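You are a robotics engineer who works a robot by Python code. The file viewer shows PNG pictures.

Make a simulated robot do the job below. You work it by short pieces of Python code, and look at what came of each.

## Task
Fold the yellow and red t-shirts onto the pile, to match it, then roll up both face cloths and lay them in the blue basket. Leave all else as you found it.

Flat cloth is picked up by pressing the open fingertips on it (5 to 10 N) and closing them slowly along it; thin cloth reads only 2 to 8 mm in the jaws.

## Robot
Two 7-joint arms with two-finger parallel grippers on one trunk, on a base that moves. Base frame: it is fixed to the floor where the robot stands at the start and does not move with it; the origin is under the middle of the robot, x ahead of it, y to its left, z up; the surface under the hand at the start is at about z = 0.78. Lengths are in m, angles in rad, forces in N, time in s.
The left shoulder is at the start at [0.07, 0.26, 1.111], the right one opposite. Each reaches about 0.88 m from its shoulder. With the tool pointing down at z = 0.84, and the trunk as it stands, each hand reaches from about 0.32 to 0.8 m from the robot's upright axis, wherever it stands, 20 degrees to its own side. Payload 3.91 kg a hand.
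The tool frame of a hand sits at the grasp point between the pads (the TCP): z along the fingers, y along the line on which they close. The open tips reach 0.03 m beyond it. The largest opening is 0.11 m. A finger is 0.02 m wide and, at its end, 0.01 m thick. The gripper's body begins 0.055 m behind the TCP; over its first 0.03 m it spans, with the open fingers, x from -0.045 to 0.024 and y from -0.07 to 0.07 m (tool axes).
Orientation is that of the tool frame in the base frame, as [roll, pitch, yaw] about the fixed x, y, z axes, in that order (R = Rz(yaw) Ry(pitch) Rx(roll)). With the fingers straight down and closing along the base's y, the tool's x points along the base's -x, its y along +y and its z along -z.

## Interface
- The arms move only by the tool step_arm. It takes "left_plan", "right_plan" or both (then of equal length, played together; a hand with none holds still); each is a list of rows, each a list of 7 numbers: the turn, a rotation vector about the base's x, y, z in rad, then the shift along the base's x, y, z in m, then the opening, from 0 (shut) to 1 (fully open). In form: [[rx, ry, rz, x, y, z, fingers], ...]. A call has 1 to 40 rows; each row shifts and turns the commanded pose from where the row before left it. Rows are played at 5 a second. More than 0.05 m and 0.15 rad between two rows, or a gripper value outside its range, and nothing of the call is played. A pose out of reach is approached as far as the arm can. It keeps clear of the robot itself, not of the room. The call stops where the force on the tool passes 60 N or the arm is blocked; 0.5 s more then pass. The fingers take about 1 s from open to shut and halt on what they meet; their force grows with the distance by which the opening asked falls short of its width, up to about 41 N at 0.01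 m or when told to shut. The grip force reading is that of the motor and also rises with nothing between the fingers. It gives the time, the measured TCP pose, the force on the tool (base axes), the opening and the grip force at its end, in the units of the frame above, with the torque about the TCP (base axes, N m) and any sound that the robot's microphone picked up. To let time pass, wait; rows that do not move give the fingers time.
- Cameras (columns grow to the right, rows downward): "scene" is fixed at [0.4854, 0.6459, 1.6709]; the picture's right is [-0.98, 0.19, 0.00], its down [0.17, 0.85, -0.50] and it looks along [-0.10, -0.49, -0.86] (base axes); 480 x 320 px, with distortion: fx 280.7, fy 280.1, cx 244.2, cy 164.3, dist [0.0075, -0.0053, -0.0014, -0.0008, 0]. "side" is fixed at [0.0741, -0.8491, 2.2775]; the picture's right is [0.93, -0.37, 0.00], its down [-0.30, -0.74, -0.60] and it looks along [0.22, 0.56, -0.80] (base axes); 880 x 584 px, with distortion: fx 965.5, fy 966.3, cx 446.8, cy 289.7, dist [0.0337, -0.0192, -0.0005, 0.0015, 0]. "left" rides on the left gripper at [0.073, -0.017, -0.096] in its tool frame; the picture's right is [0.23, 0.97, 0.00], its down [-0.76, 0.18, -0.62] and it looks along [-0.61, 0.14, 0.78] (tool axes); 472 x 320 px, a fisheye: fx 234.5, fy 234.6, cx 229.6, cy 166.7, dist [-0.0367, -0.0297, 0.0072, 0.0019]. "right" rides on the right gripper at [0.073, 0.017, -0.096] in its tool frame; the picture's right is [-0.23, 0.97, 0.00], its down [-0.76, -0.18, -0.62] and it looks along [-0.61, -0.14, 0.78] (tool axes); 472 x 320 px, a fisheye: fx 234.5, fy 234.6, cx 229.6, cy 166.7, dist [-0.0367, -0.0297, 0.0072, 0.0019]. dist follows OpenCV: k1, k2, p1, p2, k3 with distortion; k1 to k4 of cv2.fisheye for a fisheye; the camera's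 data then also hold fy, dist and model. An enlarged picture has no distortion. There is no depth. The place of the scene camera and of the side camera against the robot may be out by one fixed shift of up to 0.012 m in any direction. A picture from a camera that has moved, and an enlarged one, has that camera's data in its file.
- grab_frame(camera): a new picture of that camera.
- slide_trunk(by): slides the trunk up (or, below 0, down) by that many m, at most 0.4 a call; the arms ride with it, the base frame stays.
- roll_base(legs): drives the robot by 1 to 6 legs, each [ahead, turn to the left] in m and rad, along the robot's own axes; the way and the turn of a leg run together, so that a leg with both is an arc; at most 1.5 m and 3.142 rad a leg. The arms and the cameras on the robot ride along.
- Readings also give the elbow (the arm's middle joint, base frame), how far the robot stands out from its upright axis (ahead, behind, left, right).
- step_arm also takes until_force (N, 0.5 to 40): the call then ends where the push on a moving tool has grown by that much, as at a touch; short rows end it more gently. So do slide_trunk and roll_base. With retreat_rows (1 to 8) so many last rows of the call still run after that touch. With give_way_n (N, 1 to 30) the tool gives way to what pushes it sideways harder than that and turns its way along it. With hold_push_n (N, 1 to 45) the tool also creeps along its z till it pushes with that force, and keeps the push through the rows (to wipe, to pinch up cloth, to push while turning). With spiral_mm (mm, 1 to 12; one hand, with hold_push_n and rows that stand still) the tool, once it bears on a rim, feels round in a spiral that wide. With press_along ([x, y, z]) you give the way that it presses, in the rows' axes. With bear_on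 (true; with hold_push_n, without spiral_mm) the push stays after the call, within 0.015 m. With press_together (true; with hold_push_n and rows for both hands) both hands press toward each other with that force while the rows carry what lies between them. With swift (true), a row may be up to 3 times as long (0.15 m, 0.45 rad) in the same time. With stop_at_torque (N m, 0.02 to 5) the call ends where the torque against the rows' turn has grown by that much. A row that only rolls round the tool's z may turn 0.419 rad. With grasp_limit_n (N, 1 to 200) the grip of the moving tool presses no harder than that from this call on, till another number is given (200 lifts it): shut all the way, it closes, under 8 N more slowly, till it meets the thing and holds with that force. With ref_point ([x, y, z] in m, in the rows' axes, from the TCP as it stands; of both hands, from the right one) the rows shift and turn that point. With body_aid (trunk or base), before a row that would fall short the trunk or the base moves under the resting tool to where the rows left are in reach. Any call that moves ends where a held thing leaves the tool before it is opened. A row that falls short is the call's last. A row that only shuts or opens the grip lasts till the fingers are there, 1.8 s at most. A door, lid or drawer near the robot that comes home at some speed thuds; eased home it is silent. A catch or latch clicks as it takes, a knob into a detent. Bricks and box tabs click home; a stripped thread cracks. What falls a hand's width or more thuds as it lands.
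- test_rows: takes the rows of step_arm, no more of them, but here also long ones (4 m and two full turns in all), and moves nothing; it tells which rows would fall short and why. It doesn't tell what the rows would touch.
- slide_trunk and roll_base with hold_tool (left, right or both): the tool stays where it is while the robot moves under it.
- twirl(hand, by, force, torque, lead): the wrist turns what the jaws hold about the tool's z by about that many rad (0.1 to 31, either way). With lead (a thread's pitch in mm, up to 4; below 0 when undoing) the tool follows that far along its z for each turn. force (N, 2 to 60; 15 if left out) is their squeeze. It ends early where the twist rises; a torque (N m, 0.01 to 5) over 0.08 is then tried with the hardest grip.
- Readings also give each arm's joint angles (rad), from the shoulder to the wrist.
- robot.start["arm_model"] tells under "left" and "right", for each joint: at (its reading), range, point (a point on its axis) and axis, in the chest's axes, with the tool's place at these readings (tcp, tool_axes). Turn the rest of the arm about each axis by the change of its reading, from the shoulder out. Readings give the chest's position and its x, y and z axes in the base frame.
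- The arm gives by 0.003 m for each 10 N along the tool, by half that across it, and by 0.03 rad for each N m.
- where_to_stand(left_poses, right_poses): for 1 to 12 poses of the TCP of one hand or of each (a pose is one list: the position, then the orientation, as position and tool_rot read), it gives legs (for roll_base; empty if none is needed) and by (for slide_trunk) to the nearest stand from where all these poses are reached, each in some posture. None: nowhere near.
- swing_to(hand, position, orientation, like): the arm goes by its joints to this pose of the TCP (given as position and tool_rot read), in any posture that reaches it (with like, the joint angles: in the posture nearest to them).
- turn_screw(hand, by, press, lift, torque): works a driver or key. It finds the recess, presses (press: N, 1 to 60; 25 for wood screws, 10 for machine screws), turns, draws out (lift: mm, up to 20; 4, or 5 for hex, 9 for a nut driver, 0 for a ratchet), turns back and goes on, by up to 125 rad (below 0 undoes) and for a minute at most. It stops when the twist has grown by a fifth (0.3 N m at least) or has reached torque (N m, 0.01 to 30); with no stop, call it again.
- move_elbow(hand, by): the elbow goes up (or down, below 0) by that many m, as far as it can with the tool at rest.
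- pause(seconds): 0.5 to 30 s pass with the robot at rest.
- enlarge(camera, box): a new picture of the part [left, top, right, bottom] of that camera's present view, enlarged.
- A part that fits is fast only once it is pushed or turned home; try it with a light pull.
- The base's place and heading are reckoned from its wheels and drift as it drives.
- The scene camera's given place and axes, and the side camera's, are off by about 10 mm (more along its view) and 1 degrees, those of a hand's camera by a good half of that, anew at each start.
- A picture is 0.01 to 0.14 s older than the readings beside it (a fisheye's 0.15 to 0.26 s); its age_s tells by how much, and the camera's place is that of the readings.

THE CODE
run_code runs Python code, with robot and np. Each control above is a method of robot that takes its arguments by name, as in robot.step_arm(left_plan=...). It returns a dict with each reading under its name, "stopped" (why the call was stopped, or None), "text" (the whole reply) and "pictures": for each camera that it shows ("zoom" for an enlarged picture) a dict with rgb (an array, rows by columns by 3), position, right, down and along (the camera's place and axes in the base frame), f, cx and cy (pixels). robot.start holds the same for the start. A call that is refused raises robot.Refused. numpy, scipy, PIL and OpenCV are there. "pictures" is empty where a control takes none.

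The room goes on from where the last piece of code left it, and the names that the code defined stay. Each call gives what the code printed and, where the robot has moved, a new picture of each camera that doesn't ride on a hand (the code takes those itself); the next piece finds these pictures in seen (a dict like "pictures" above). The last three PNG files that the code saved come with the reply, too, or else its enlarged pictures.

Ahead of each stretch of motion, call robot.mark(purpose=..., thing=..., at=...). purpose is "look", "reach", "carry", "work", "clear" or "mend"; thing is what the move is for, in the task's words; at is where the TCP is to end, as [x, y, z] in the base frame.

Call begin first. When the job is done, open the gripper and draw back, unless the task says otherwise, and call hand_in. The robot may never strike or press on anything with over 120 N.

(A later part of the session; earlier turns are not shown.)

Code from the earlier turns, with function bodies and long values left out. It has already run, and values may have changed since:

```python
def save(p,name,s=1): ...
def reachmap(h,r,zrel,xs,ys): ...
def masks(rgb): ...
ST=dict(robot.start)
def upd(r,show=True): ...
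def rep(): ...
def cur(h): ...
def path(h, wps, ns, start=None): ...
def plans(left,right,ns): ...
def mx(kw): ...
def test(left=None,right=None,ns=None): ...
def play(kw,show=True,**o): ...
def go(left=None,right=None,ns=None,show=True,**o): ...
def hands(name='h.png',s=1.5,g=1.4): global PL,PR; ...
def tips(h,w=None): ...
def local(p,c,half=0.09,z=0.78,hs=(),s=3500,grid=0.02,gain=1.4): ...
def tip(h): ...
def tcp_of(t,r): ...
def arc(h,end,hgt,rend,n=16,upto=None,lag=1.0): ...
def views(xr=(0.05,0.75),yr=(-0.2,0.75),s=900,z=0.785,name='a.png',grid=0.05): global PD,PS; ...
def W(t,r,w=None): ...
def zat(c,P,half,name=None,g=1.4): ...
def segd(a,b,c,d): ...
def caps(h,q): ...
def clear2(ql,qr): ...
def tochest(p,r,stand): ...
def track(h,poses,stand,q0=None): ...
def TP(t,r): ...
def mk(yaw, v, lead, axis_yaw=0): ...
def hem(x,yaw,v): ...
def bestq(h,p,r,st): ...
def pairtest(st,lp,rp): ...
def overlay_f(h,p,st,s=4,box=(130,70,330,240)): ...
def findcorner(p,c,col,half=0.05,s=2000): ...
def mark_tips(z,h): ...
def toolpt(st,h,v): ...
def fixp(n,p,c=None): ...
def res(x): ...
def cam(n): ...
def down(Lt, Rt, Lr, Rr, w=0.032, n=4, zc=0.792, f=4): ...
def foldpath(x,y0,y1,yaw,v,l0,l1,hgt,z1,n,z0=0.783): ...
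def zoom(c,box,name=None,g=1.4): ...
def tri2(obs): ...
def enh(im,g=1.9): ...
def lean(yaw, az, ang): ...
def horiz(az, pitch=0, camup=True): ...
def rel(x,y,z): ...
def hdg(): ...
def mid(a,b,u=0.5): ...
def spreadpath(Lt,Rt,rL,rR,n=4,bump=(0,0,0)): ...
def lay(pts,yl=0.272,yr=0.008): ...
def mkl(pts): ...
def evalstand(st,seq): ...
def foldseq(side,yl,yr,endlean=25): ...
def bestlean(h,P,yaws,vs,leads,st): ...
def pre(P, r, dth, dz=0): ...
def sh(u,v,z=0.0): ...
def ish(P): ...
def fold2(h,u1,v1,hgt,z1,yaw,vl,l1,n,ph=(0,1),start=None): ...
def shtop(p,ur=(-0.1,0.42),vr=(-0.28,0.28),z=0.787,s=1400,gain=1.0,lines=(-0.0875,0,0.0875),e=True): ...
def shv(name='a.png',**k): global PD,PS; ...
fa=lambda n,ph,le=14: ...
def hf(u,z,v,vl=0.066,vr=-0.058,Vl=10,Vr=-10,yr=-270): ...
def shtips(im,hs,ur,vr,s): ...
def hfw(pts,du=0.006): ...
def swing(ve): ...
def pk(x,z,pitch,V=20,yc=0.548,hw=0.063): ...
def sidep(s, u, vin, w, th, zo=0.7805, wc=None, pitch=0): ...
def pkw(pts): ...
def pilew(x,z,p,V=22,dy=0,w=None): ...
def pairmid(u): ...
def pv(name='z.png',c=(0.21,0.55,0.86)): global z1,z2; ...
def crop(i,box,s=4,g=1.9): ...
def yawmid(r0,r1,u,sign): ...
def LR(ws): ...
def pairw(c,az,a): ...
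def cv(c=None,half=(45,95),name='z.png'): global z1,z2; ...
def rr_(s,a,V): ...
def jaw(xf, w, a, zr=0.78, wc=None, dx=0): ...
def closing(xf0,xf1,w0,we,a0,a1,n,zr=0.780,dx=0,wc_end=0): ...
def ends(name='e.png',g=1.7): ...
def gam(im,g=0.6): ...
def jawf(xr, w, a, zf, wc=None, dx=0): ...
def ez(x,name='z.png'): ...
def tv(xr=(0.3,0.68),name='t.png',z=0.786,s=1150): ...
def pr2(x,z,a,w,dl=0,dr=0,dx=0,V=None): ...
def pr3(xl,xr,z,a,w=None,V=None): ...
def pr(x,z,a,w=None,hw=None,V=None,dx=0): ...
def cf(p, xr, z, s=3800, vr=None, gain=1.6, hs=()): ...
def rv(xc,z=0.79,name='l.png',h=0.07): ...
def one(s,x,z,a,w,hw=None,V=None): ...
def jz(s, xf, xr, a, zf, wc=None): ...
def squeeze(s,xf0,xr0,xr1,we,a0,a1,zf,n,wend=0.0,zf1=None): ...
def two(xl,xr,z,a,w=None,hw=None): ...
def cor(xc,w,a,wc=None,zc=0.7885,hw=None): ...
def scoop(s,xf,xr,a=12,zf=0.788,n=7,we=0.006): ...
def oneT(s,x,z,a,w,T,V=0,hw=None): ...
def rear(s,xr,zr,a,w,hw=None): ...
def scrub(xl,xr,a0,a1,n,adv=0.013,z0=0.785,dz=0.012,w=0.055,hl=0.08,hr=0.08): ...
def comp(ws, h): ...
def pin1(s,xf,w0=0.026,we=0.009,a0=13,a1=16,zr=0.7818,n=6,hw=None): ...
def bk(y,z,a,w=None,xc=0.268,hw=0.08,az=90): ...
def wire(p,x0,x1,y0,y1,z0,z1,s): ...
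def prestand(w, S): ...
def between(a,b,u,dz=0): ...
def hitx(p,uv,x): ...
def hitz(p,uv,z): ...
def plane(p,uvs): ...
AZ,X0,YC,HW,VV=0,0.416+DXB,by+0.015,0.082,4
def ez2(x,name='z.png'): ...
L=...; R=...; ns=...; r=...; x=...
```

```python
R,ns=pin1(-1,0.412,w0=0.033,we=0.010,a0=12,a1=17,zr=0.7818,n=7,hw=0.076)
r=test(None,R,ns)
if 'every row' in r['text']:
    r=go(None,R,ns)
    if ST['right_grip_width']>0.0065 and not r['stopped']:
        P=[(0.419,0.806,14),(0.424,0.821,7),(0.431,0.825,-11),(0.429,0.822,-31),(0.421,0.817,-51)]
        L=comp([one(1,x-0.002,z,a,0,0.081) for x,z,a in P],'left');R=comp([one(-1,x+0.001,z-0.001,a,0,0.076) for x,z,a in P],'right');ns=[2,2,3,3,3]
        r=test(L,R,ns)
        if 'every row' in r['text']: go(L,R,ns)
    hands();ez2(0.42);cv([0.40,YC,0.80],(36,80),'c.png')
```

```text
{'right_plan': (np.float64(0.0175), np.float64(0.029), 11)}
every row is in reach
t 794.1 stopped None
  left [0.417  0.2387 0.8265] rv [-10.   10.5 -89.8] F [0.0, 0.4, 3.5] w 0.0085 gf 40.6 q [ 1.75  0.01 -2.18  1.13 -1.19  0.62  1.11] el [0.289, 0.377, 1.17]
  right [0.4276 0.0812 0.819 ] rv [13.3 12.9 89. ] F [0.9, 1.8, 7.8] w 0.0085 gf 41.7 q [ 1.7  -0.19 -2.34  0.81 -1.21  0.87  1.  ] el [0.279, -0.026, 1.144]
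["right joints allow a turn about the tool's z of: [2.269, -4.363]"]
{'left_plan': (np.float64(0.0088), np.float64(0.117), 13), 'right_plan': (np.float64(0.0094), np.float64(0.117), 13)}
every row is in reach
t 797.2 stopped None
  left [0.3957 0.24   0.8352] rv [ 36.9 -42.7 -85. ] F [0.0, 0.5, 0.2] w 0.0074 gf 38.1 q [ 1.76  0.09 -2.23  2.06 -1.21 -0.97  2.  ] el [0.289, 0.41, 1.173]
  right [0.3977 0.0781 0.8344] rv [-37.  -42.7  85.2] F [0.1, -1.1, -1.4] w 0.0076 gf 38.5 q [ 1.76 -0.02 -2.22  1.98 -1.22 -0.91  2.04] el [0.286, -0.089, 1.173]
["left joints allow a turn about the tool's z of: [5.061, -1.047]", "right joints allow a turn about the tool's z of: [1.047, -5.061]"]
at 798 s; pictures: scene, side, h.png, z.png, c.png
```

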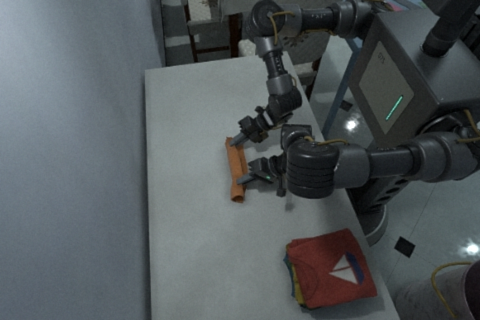

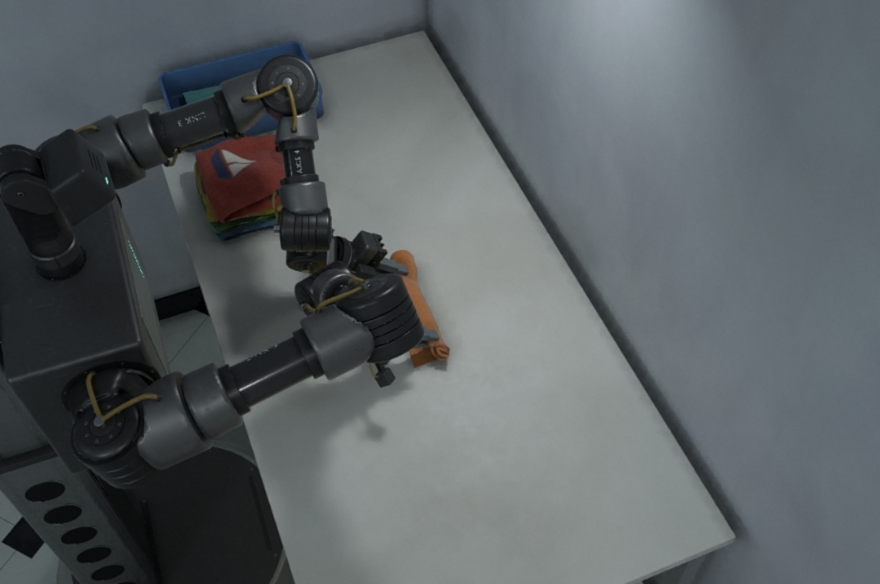

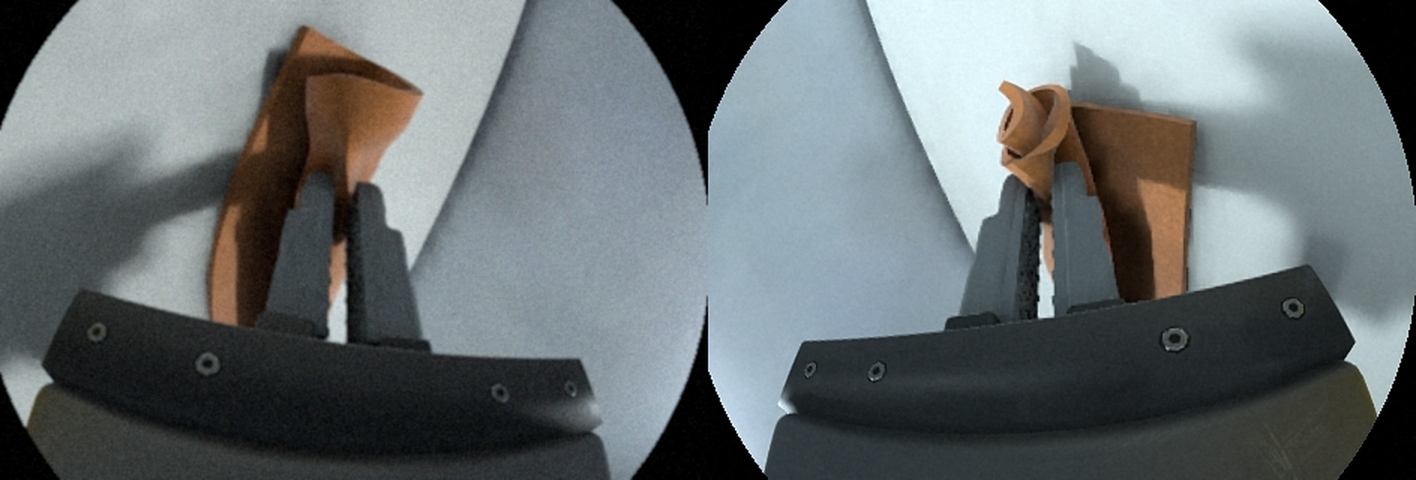

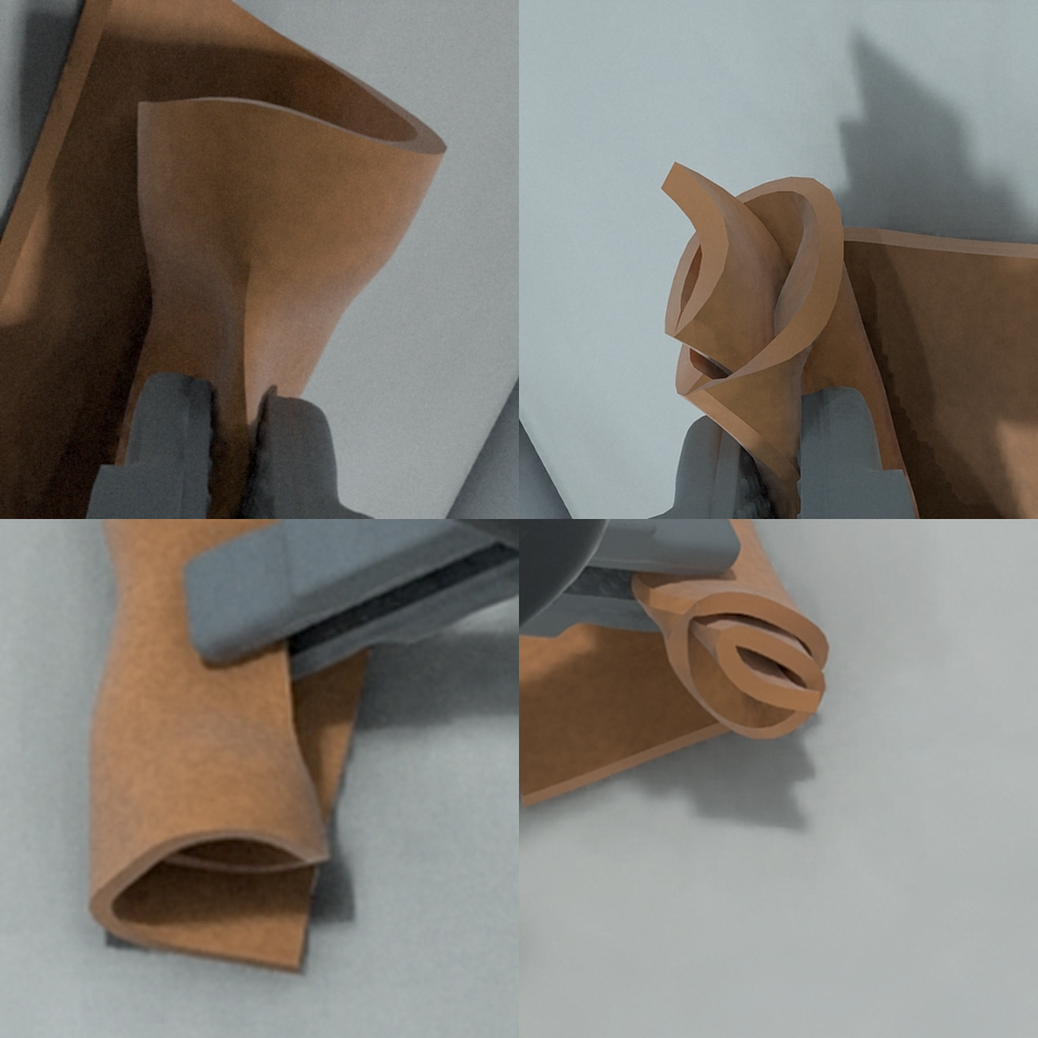

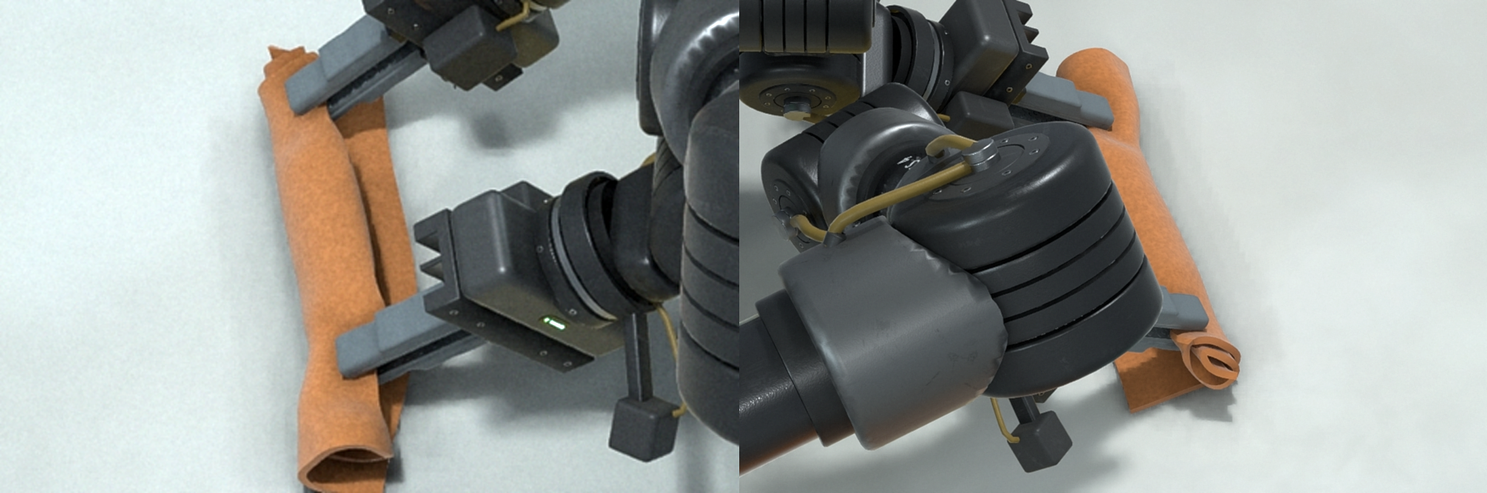

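```python
L=[one(1,x,z,-51,0,0.081) for x,z in[(0.417,0.810),(0.409,0.805),(0.400,0.802)]]
R=[one(-1,x,z,-51,0,0.076) for x,z in[(0.418,0.810),(0.408,0.805),(0.396,0.8025)]];ns=[2,2,2]
r=test(L,R,ns)
if 'every row' in r['text']:
    go(L,R,ns);hands();ez2(0.41);cv([0.40,YC,0.80],(36,80),'c.png')
```

```text
{'left_plan': (np.float64(0.0052), np.float64(0.002), 6), 'right_plan': (np.float64(0.0063), np.float64(0.002), 6)}
every row is in reach
t 799.6 stopped None
  left [0.3771 0.2403 0.821 ] rv [ 37.  -43.2 -85.4] F [0.4, 0.9, 1.3] w 0.0074 gf 38.6 q [ 1.74  0.03 -2.27  2.1  -1.29 -1.01  2.16] el [0.29, 0.388, 1.162]
  right [0.3731 0.0788 0.8211] rv [-37.2 -42.7  85. ] F [0.0, -0.7, 0.1] w 0.0077 gf 38.7 q [ 1.74 -0.09 -2.26  2.03 -1.34 -0.94  2.25] el [0.284, -0.062, 1.1619]
["left joints allow a turn about the tool's z of: [5.236, -0.873]", "right joints allow a turn about the tool's z of: [0.698, -5.236]"]
at 800 s; pictures: scene, side, h.png, z.png, c.png
```

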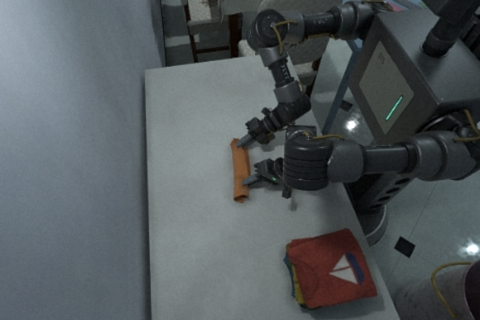

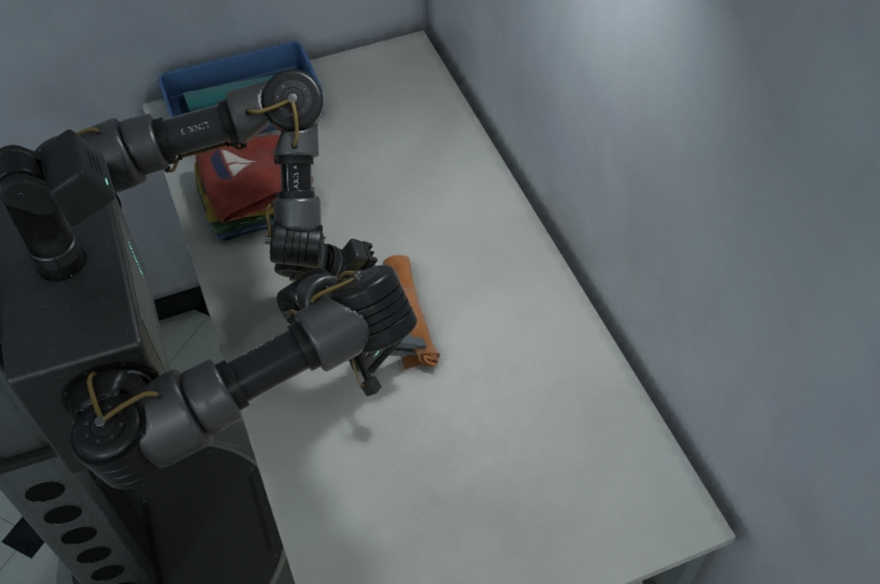

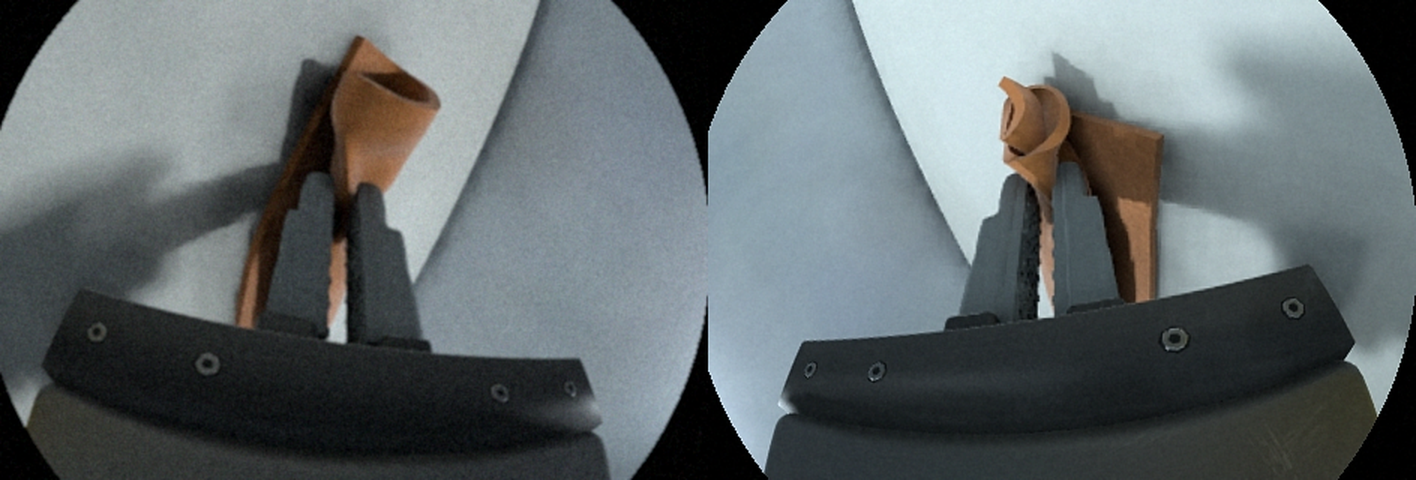

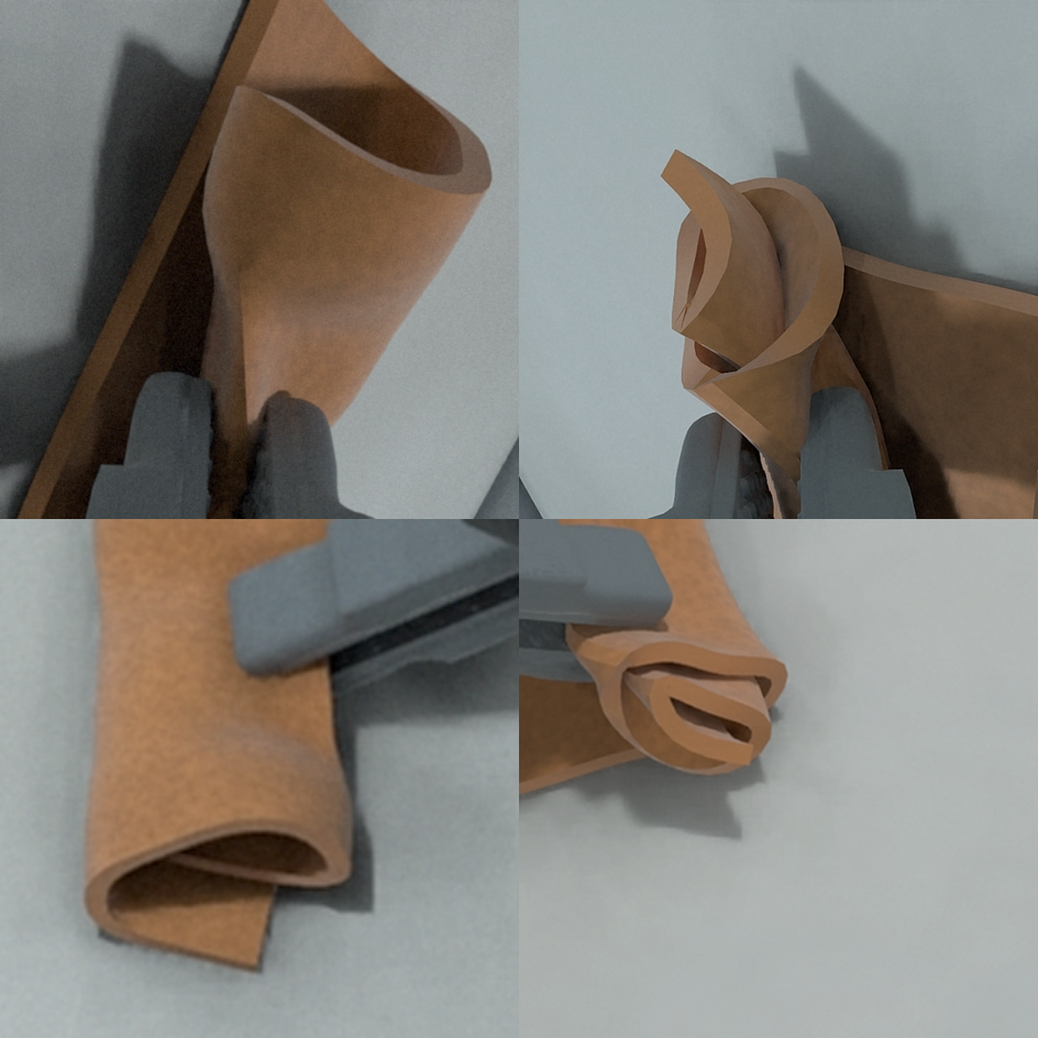

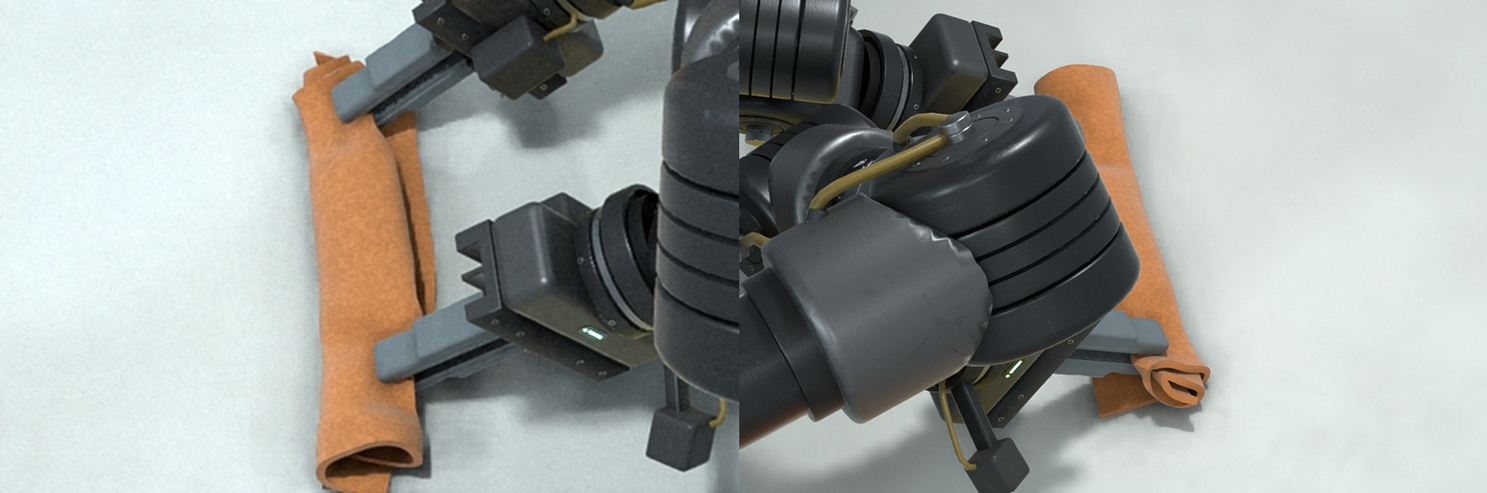

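```python
x=0.400
L=[one(1,x+0.005,0.8095,-50,0.022,0.082),one(1,x-0.014,0.811,-43,0.024,0.083),one(1,x-0.016,0.831,-32,0.026,0.085),one(1,x+0.002,0.841,-10,0.028,0.088),one(1,x+0.02,0.831,9,0.032,0.091)]
ns=[3,2,2,3,3]
robot.mark(purpose='reach',thing='orange face cloth roll',at=[0.42,YC+0.091,0.82])
r=test(L,None,ns)
if 'every row' in r['text']:
    go(L,None,ns);hands();save(np.hstack([cf(PL,(0.34,0.47),0.795,4200,(0,0.17),hs=['left']),cf(PR,(0.34,0.47),0.795,4200,(-0.14,0),hs=['right'])]),'l.png');ez2(0.405)
```

```text
{'left_plan': (np.float64(0.0128), np.float64(0.128), 13)}
every row is in reach
t 803.1 stopped None
  left [0.425  0.2474 0.8608] rv [ -7.    7.2 -89.9] F [0.2, 0.5, -0.2] w 0.0326 gf 0.1 q [ 1.82  0.06 -2.13  1.22 -1.22  0.56  1.14] el [0.285, 0.398, 1.196]
  right [0.3732 0.0789 0.821 ] rv [-37.2 -42.7  85. ] F [0.3, -1.4, -0.3] w 0.0077 gf 38.7 q [ 1.74 -0.09 -2.26  2.03 -1.34 -0.94  2.25] el [0.284, -0.062, 1.1619]
["left joints allow a turn about the tool's z of: [4.363, -1.92]"]
at 803 s; pictures: scene, side, h.png, l.png, z.png
```

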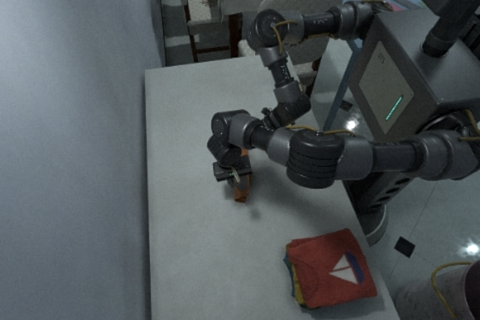

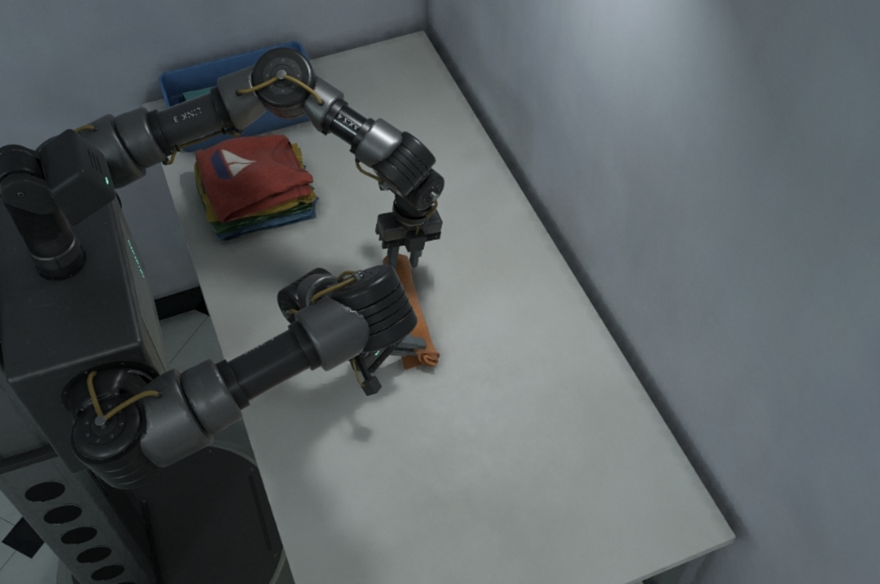

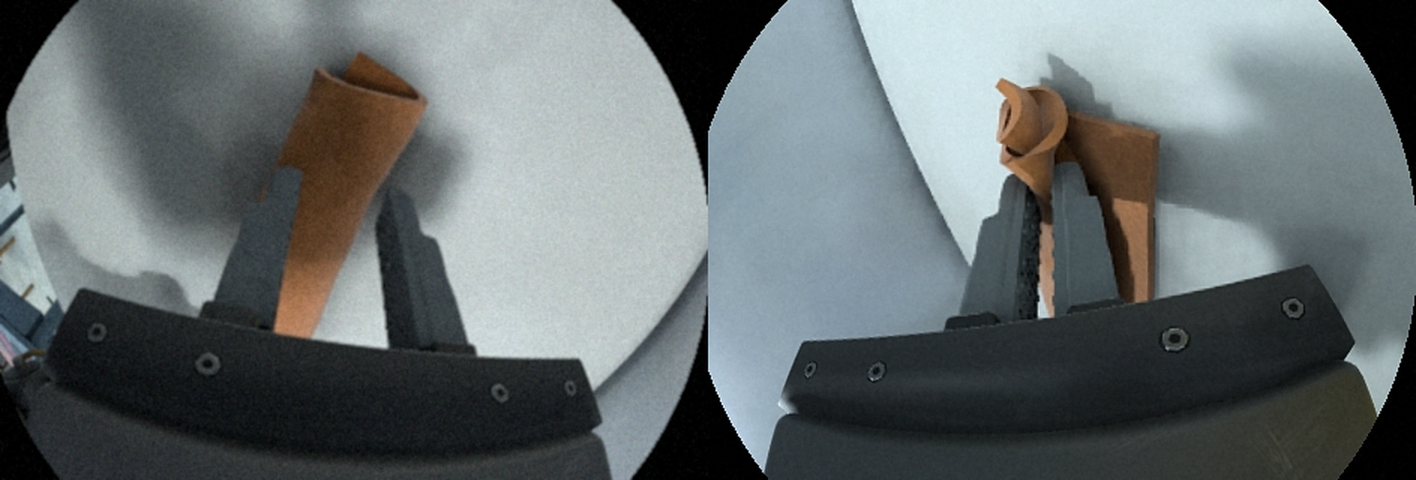

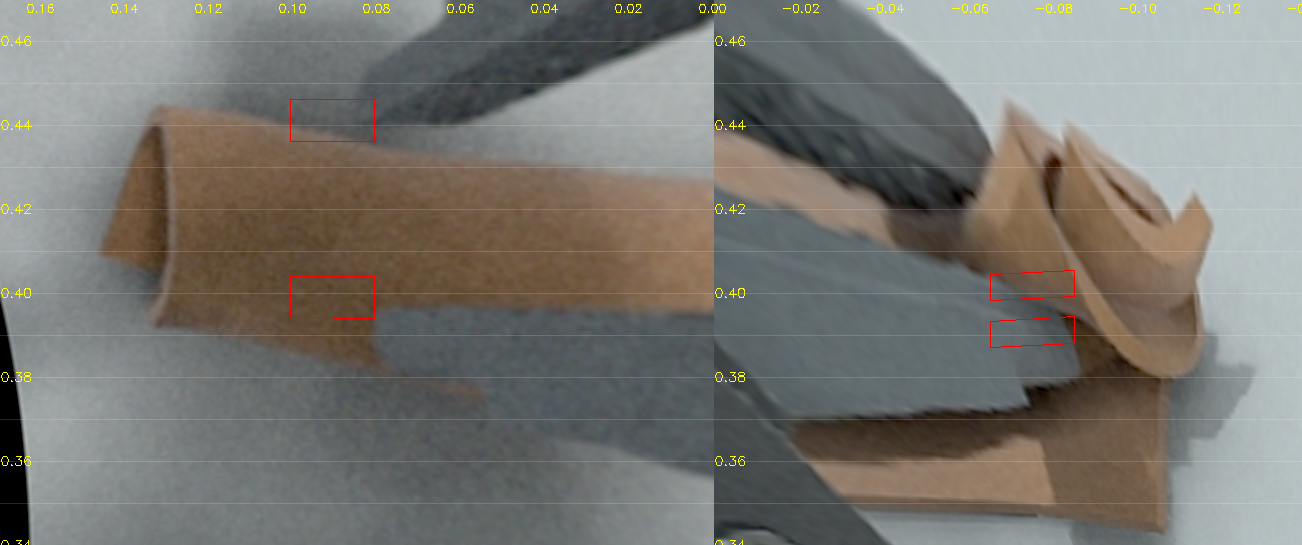

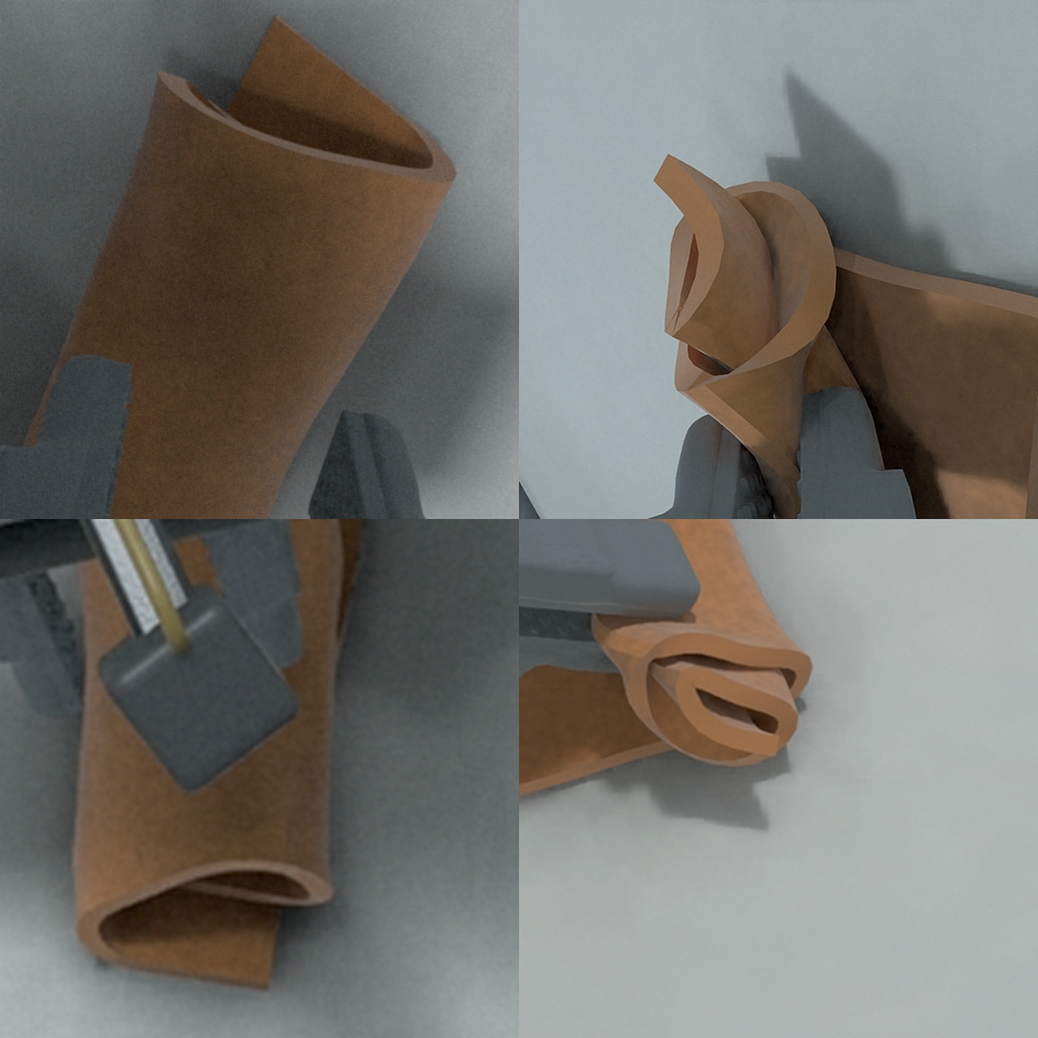

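```python
L,ns=pin1(1,0.4105,w0=0.033,we=0.010,a0=12,a1=17,zr=0.7822,n=7,hw=0.088)
r=test(L,None,ns)
if 'every row' in r['text']:
    r=go(L,None,ns)
    if ST['left_grip_width']>0.0065 and not r['stopped']:
        x=0.396
        R=[one(-1,x+0.005,0.8095,-50,0.024,0.076),one(-1,x-0.016,0.811,-43,0.026,0.076),one(-1,x-0.018,0.833,-32,0.028,0.075),one(-1,x+0.0,0.843,-10,0.03,0.073),one(-1,x+0.014,0.833,9,0.032,0.070)]
        L=comp([one(1,0.414,0.797,14,0,0.088)]*5,'left');ns=[3,2,2,3,3]
        r=test(L,R,ns)
        if 'every row' in r['text']: go(L,R,ns)
    hands();save(np.hstack([cf(PL,(0.33,0.47),0.795,4200,(0,0.17),hs=['left']),cf(PR,(0.33,0.47),0.795,4200,(-0.14,0),hs=['right'])]),'l.png');ez2(0.405)
```

```text
{'left_plan': (np.float64(0.0167), np.float64(0.029), 11)}
every row is in reach
t 805.6 stopped None
  left [0.4257 0.2437 0.8217] rv [-13.3  12.9 -89.3] F [1.3, -0.2, 12.3] w 0.009 gf 41.0 q [ 1.72 -0.05 -2.25  0.96 -1.24  0.75  0.98] el [0.289, 0.358, 1.155]
  right [0.3724 0.0787 0.8215] rv [-37.2 -42.7  85. ] F [0.3, -0.7, -0.2] w 0.0077 gf 38.7 q [ 1.74 -0.09 -2.26  2.03 -1.34 -0.94  2.25] el [0.284, -0.062, 1.1619]
["left joints allow a turn about the tool's z of: [4.189, -2.094]"]
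{'left_plan': (np.float64(0.0048), np.float64(0.016), 13), 'right_plan': (np.float64(0.0138), np.float64(0.128), 13)}
every row is in reach
t 808.8 stopped None
  left [0.4214 0.2453 0.8263] rv [-10.9  11.4 -89.5] F [0.4, 0.1, 2.8] w 0.0086 gf 39.7 q [ 1.74  0.   -2.18  1.07 -1.24  0.65  1.05] el [0.289, 0.376, 1.164]
  right [0.4159 0.0871 0.8624] rv [ 7.7  7.2 89.9] F [0.0, 0.4, -0.6] w 0.031 gf 0.1 q [ 1.81 -0.05 -2.11  1.14 -1.22  0.59  1.18] el [0.281, -0.074, 1.191]
["left joints allow a turn about the tool's z of: [4.363, -2.094]", "right joints allow a turn about the tool's z of: [1.92, -4.538]"]
at 809 s; pictures: scene, side, h.png, l.png, z.png
```

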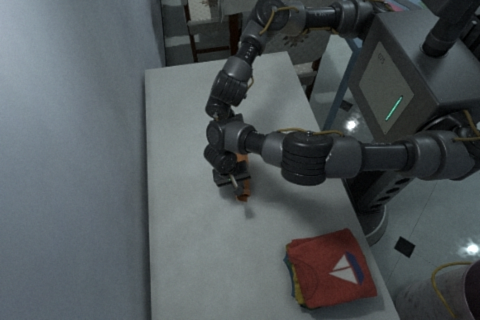

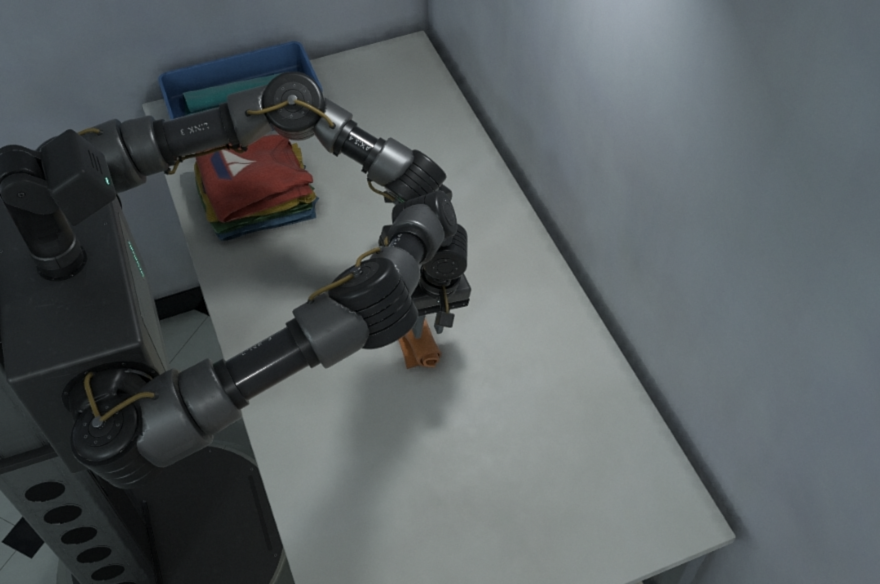

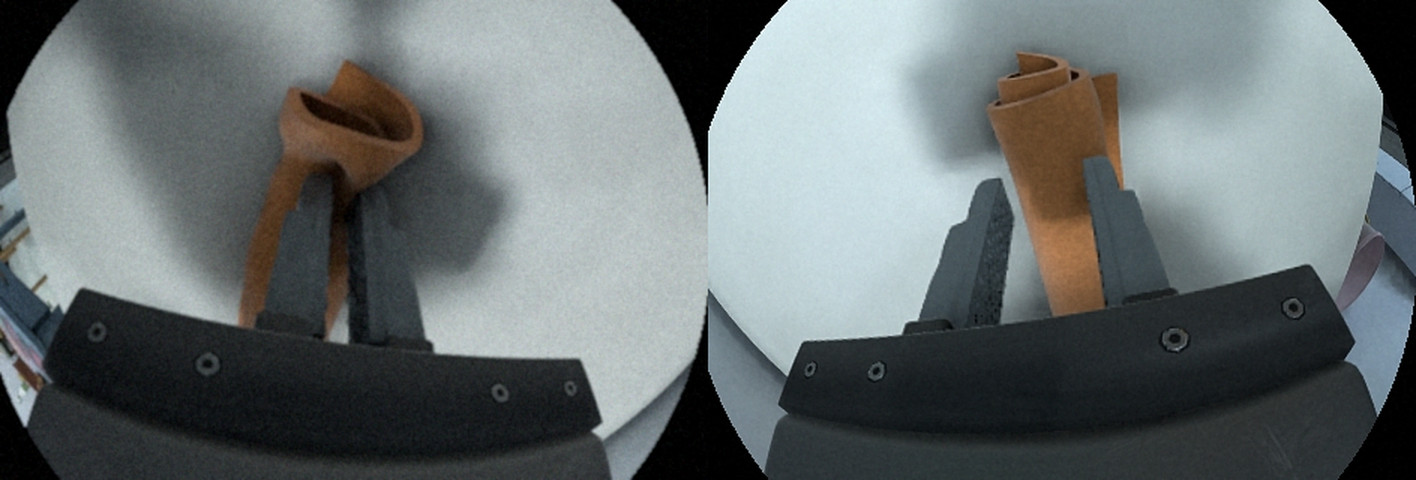

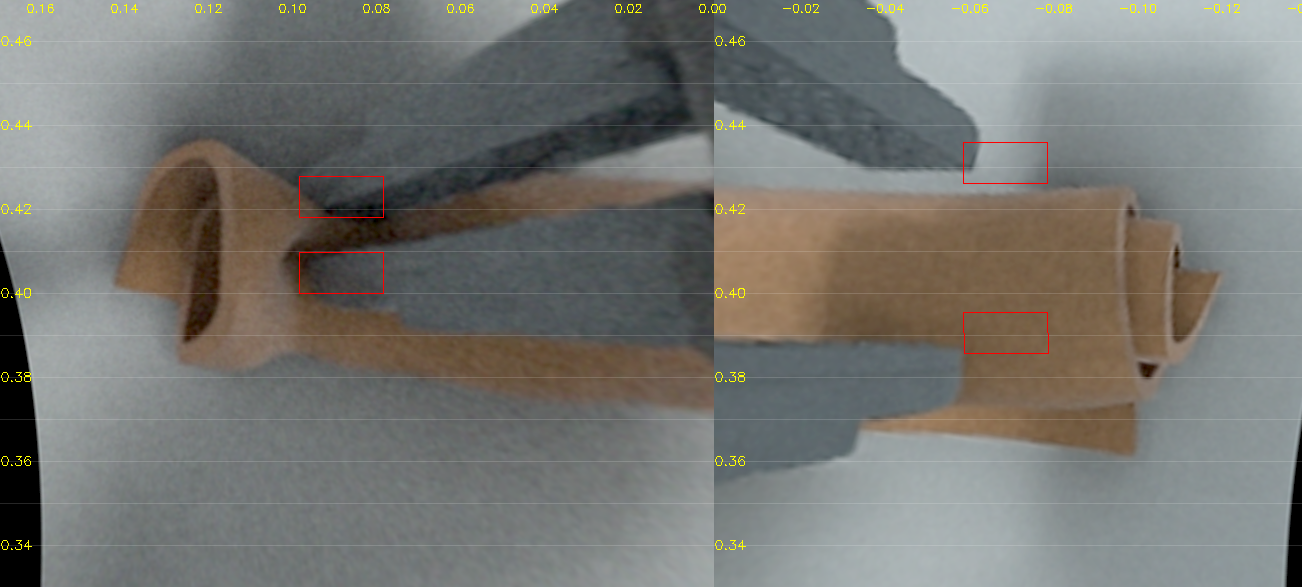

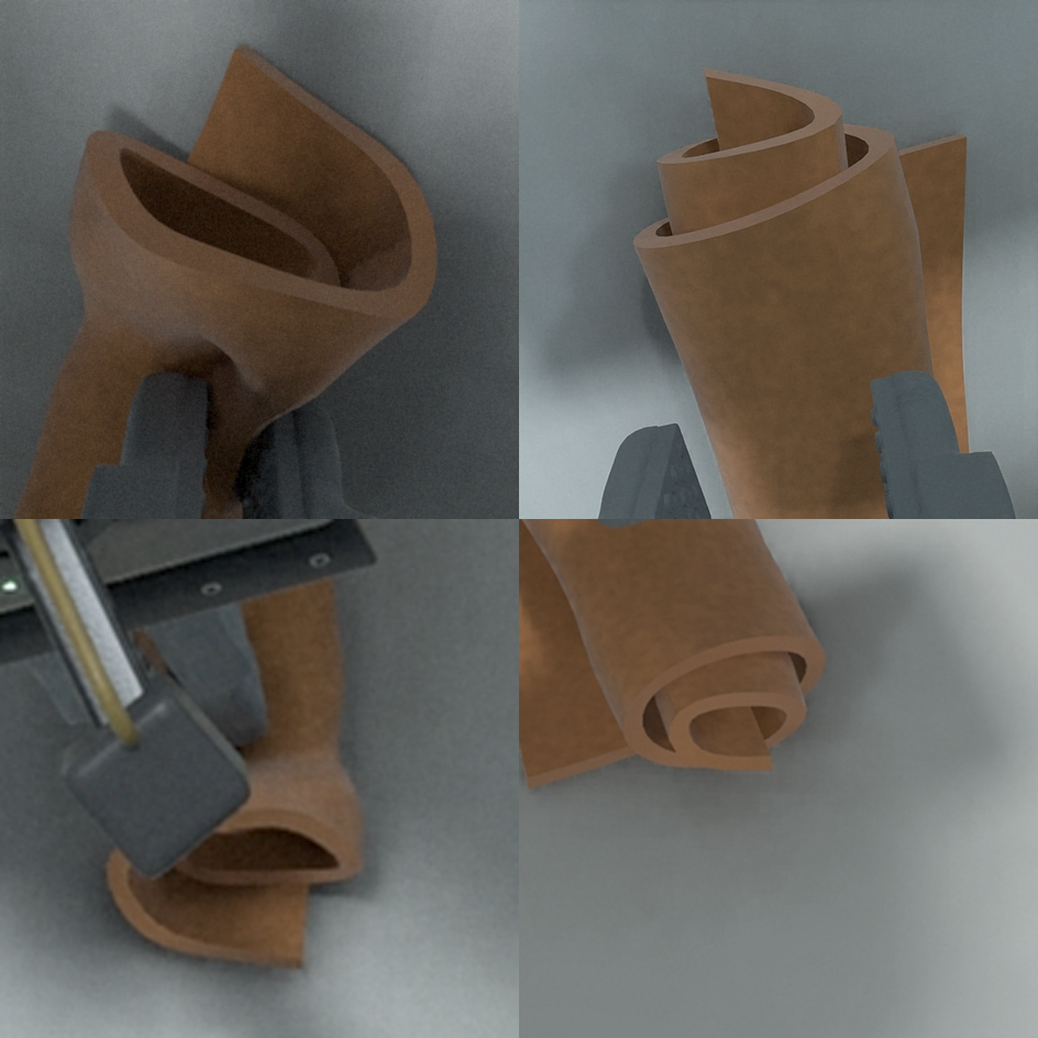

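```python
R,ns=pin1(-1,0.397,w0=0.033,we=0.010,a0=12,a1=17,zr=0.7822,n=7,hw=0.069)
r=test(None,R,ns)
if 'every row' in r['text']:
    r=go(None,R,ns)
    if ST['right_grip_width']>0.0065 and not r['stopped']:
        SB=(-0.065,0.393,69.4)
        l,r_=[prestand(w,SB) for w in bk(0.775,0.995,12,0,xc=0.25,hw=0.079)]
        l0,r0=one(1,0.413,0.85,12,0,0.088),one(-1,0.405,0.85,12,0,0.069)
        L=comp([one(1,0.414,0.812,14,0,0.088),l0,between(l0,l,0.4,0.03),l],'left');R=comp([one(-1,0.404,0.812,15,0,0.069),r0,between(r0,r_,0.4,0.03),r_],'right');ns=[2,2,4,5]
        print(l[0],r_[0],np.linalg.norm(L[2][0]-R[2][0]))
        r=test(L,R,ns)
        if 'every row' in r['text']:
            robot.mark(purpose='carry',thing='orange face cloth roll',at=[0.25,0.78,1.02])
            go(L,R,ns)
    hands();a=zoom('left',[165,20,315,170]);b=zoom('right',[150,10,300,160])
    save(gam(np.hstack([a['rgb'],b['rgb']]),0.7),'l.png',1.4)
    c=(tip('left')+tip('right'))/2;cv(c-[0,0,0.02],(50,110))
```

```text
{'right_plan': (np.float64(0.0167), np.float64(0.029), 11)}
every row is in reach
t 811.4 stopped None
  left [0.4205 0.2447 0.8267] rv [-10.9  11.3 -89.5] F [0.8, -0.9, 2.6] w 0.0086 gf 39.5 q [ 1.74  0.   -2.18  1.07 -1.23  0.65  1.05] el [0.289, 0.375, 1.164]
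  right [0.4127 0.0872 0.8226] rv [13.5 12.9 88.8] F [0.4, 0.3, 16.4] w 0.0104 gf 39.7 q [ 1.71 -0.15 -2.23  0.91 -1.24  0.78  1.05] el [0.281, -0.04, 1.151]
["right joints allow a turn about the tool's z of: [2.094, -4.363]"]
[0.28729296 0.05744906 1.02434443] [ 0.34244    -0.09061446  1.02434443] 0.1544686073972205
{'left_plan': (np.float64(0.0375), np.float64(0.043), 13), 'right_plan': (np.float64(0.0339), np.float64(0.043), 13)}
every row is in reach
t 814.8 stopped None
  left [0.2875 0.0578 1.0236] rv [-10.3   7.3 -69.5] F [0.3, 0.0, -0.3] w 0.0085 gf 38.6 q [ 2.11 -0.17 -1.79  1.41 -1.24  0.77  2.  ] el [0.232, 0.307, 1.301]
  right [ 0.3416 -0.0904  1.0233] rv [  7.6  11.9 110.2] F [0.3, 1.0, 0.2] w 0.0097 gf 36.3 q [ 2.29  0.34 -2.25  1.71 -1.25  0.77  0.82] el [0.199, -0.222, 1.345]
["left joints allow a turn about the tool's z of: [3.491, -1.047]", "right joints allow a turn about the tool's z of: [2.094, -3.84]"]
at 815 s; pictures: scene, side, h.png, l.png, z.png
```

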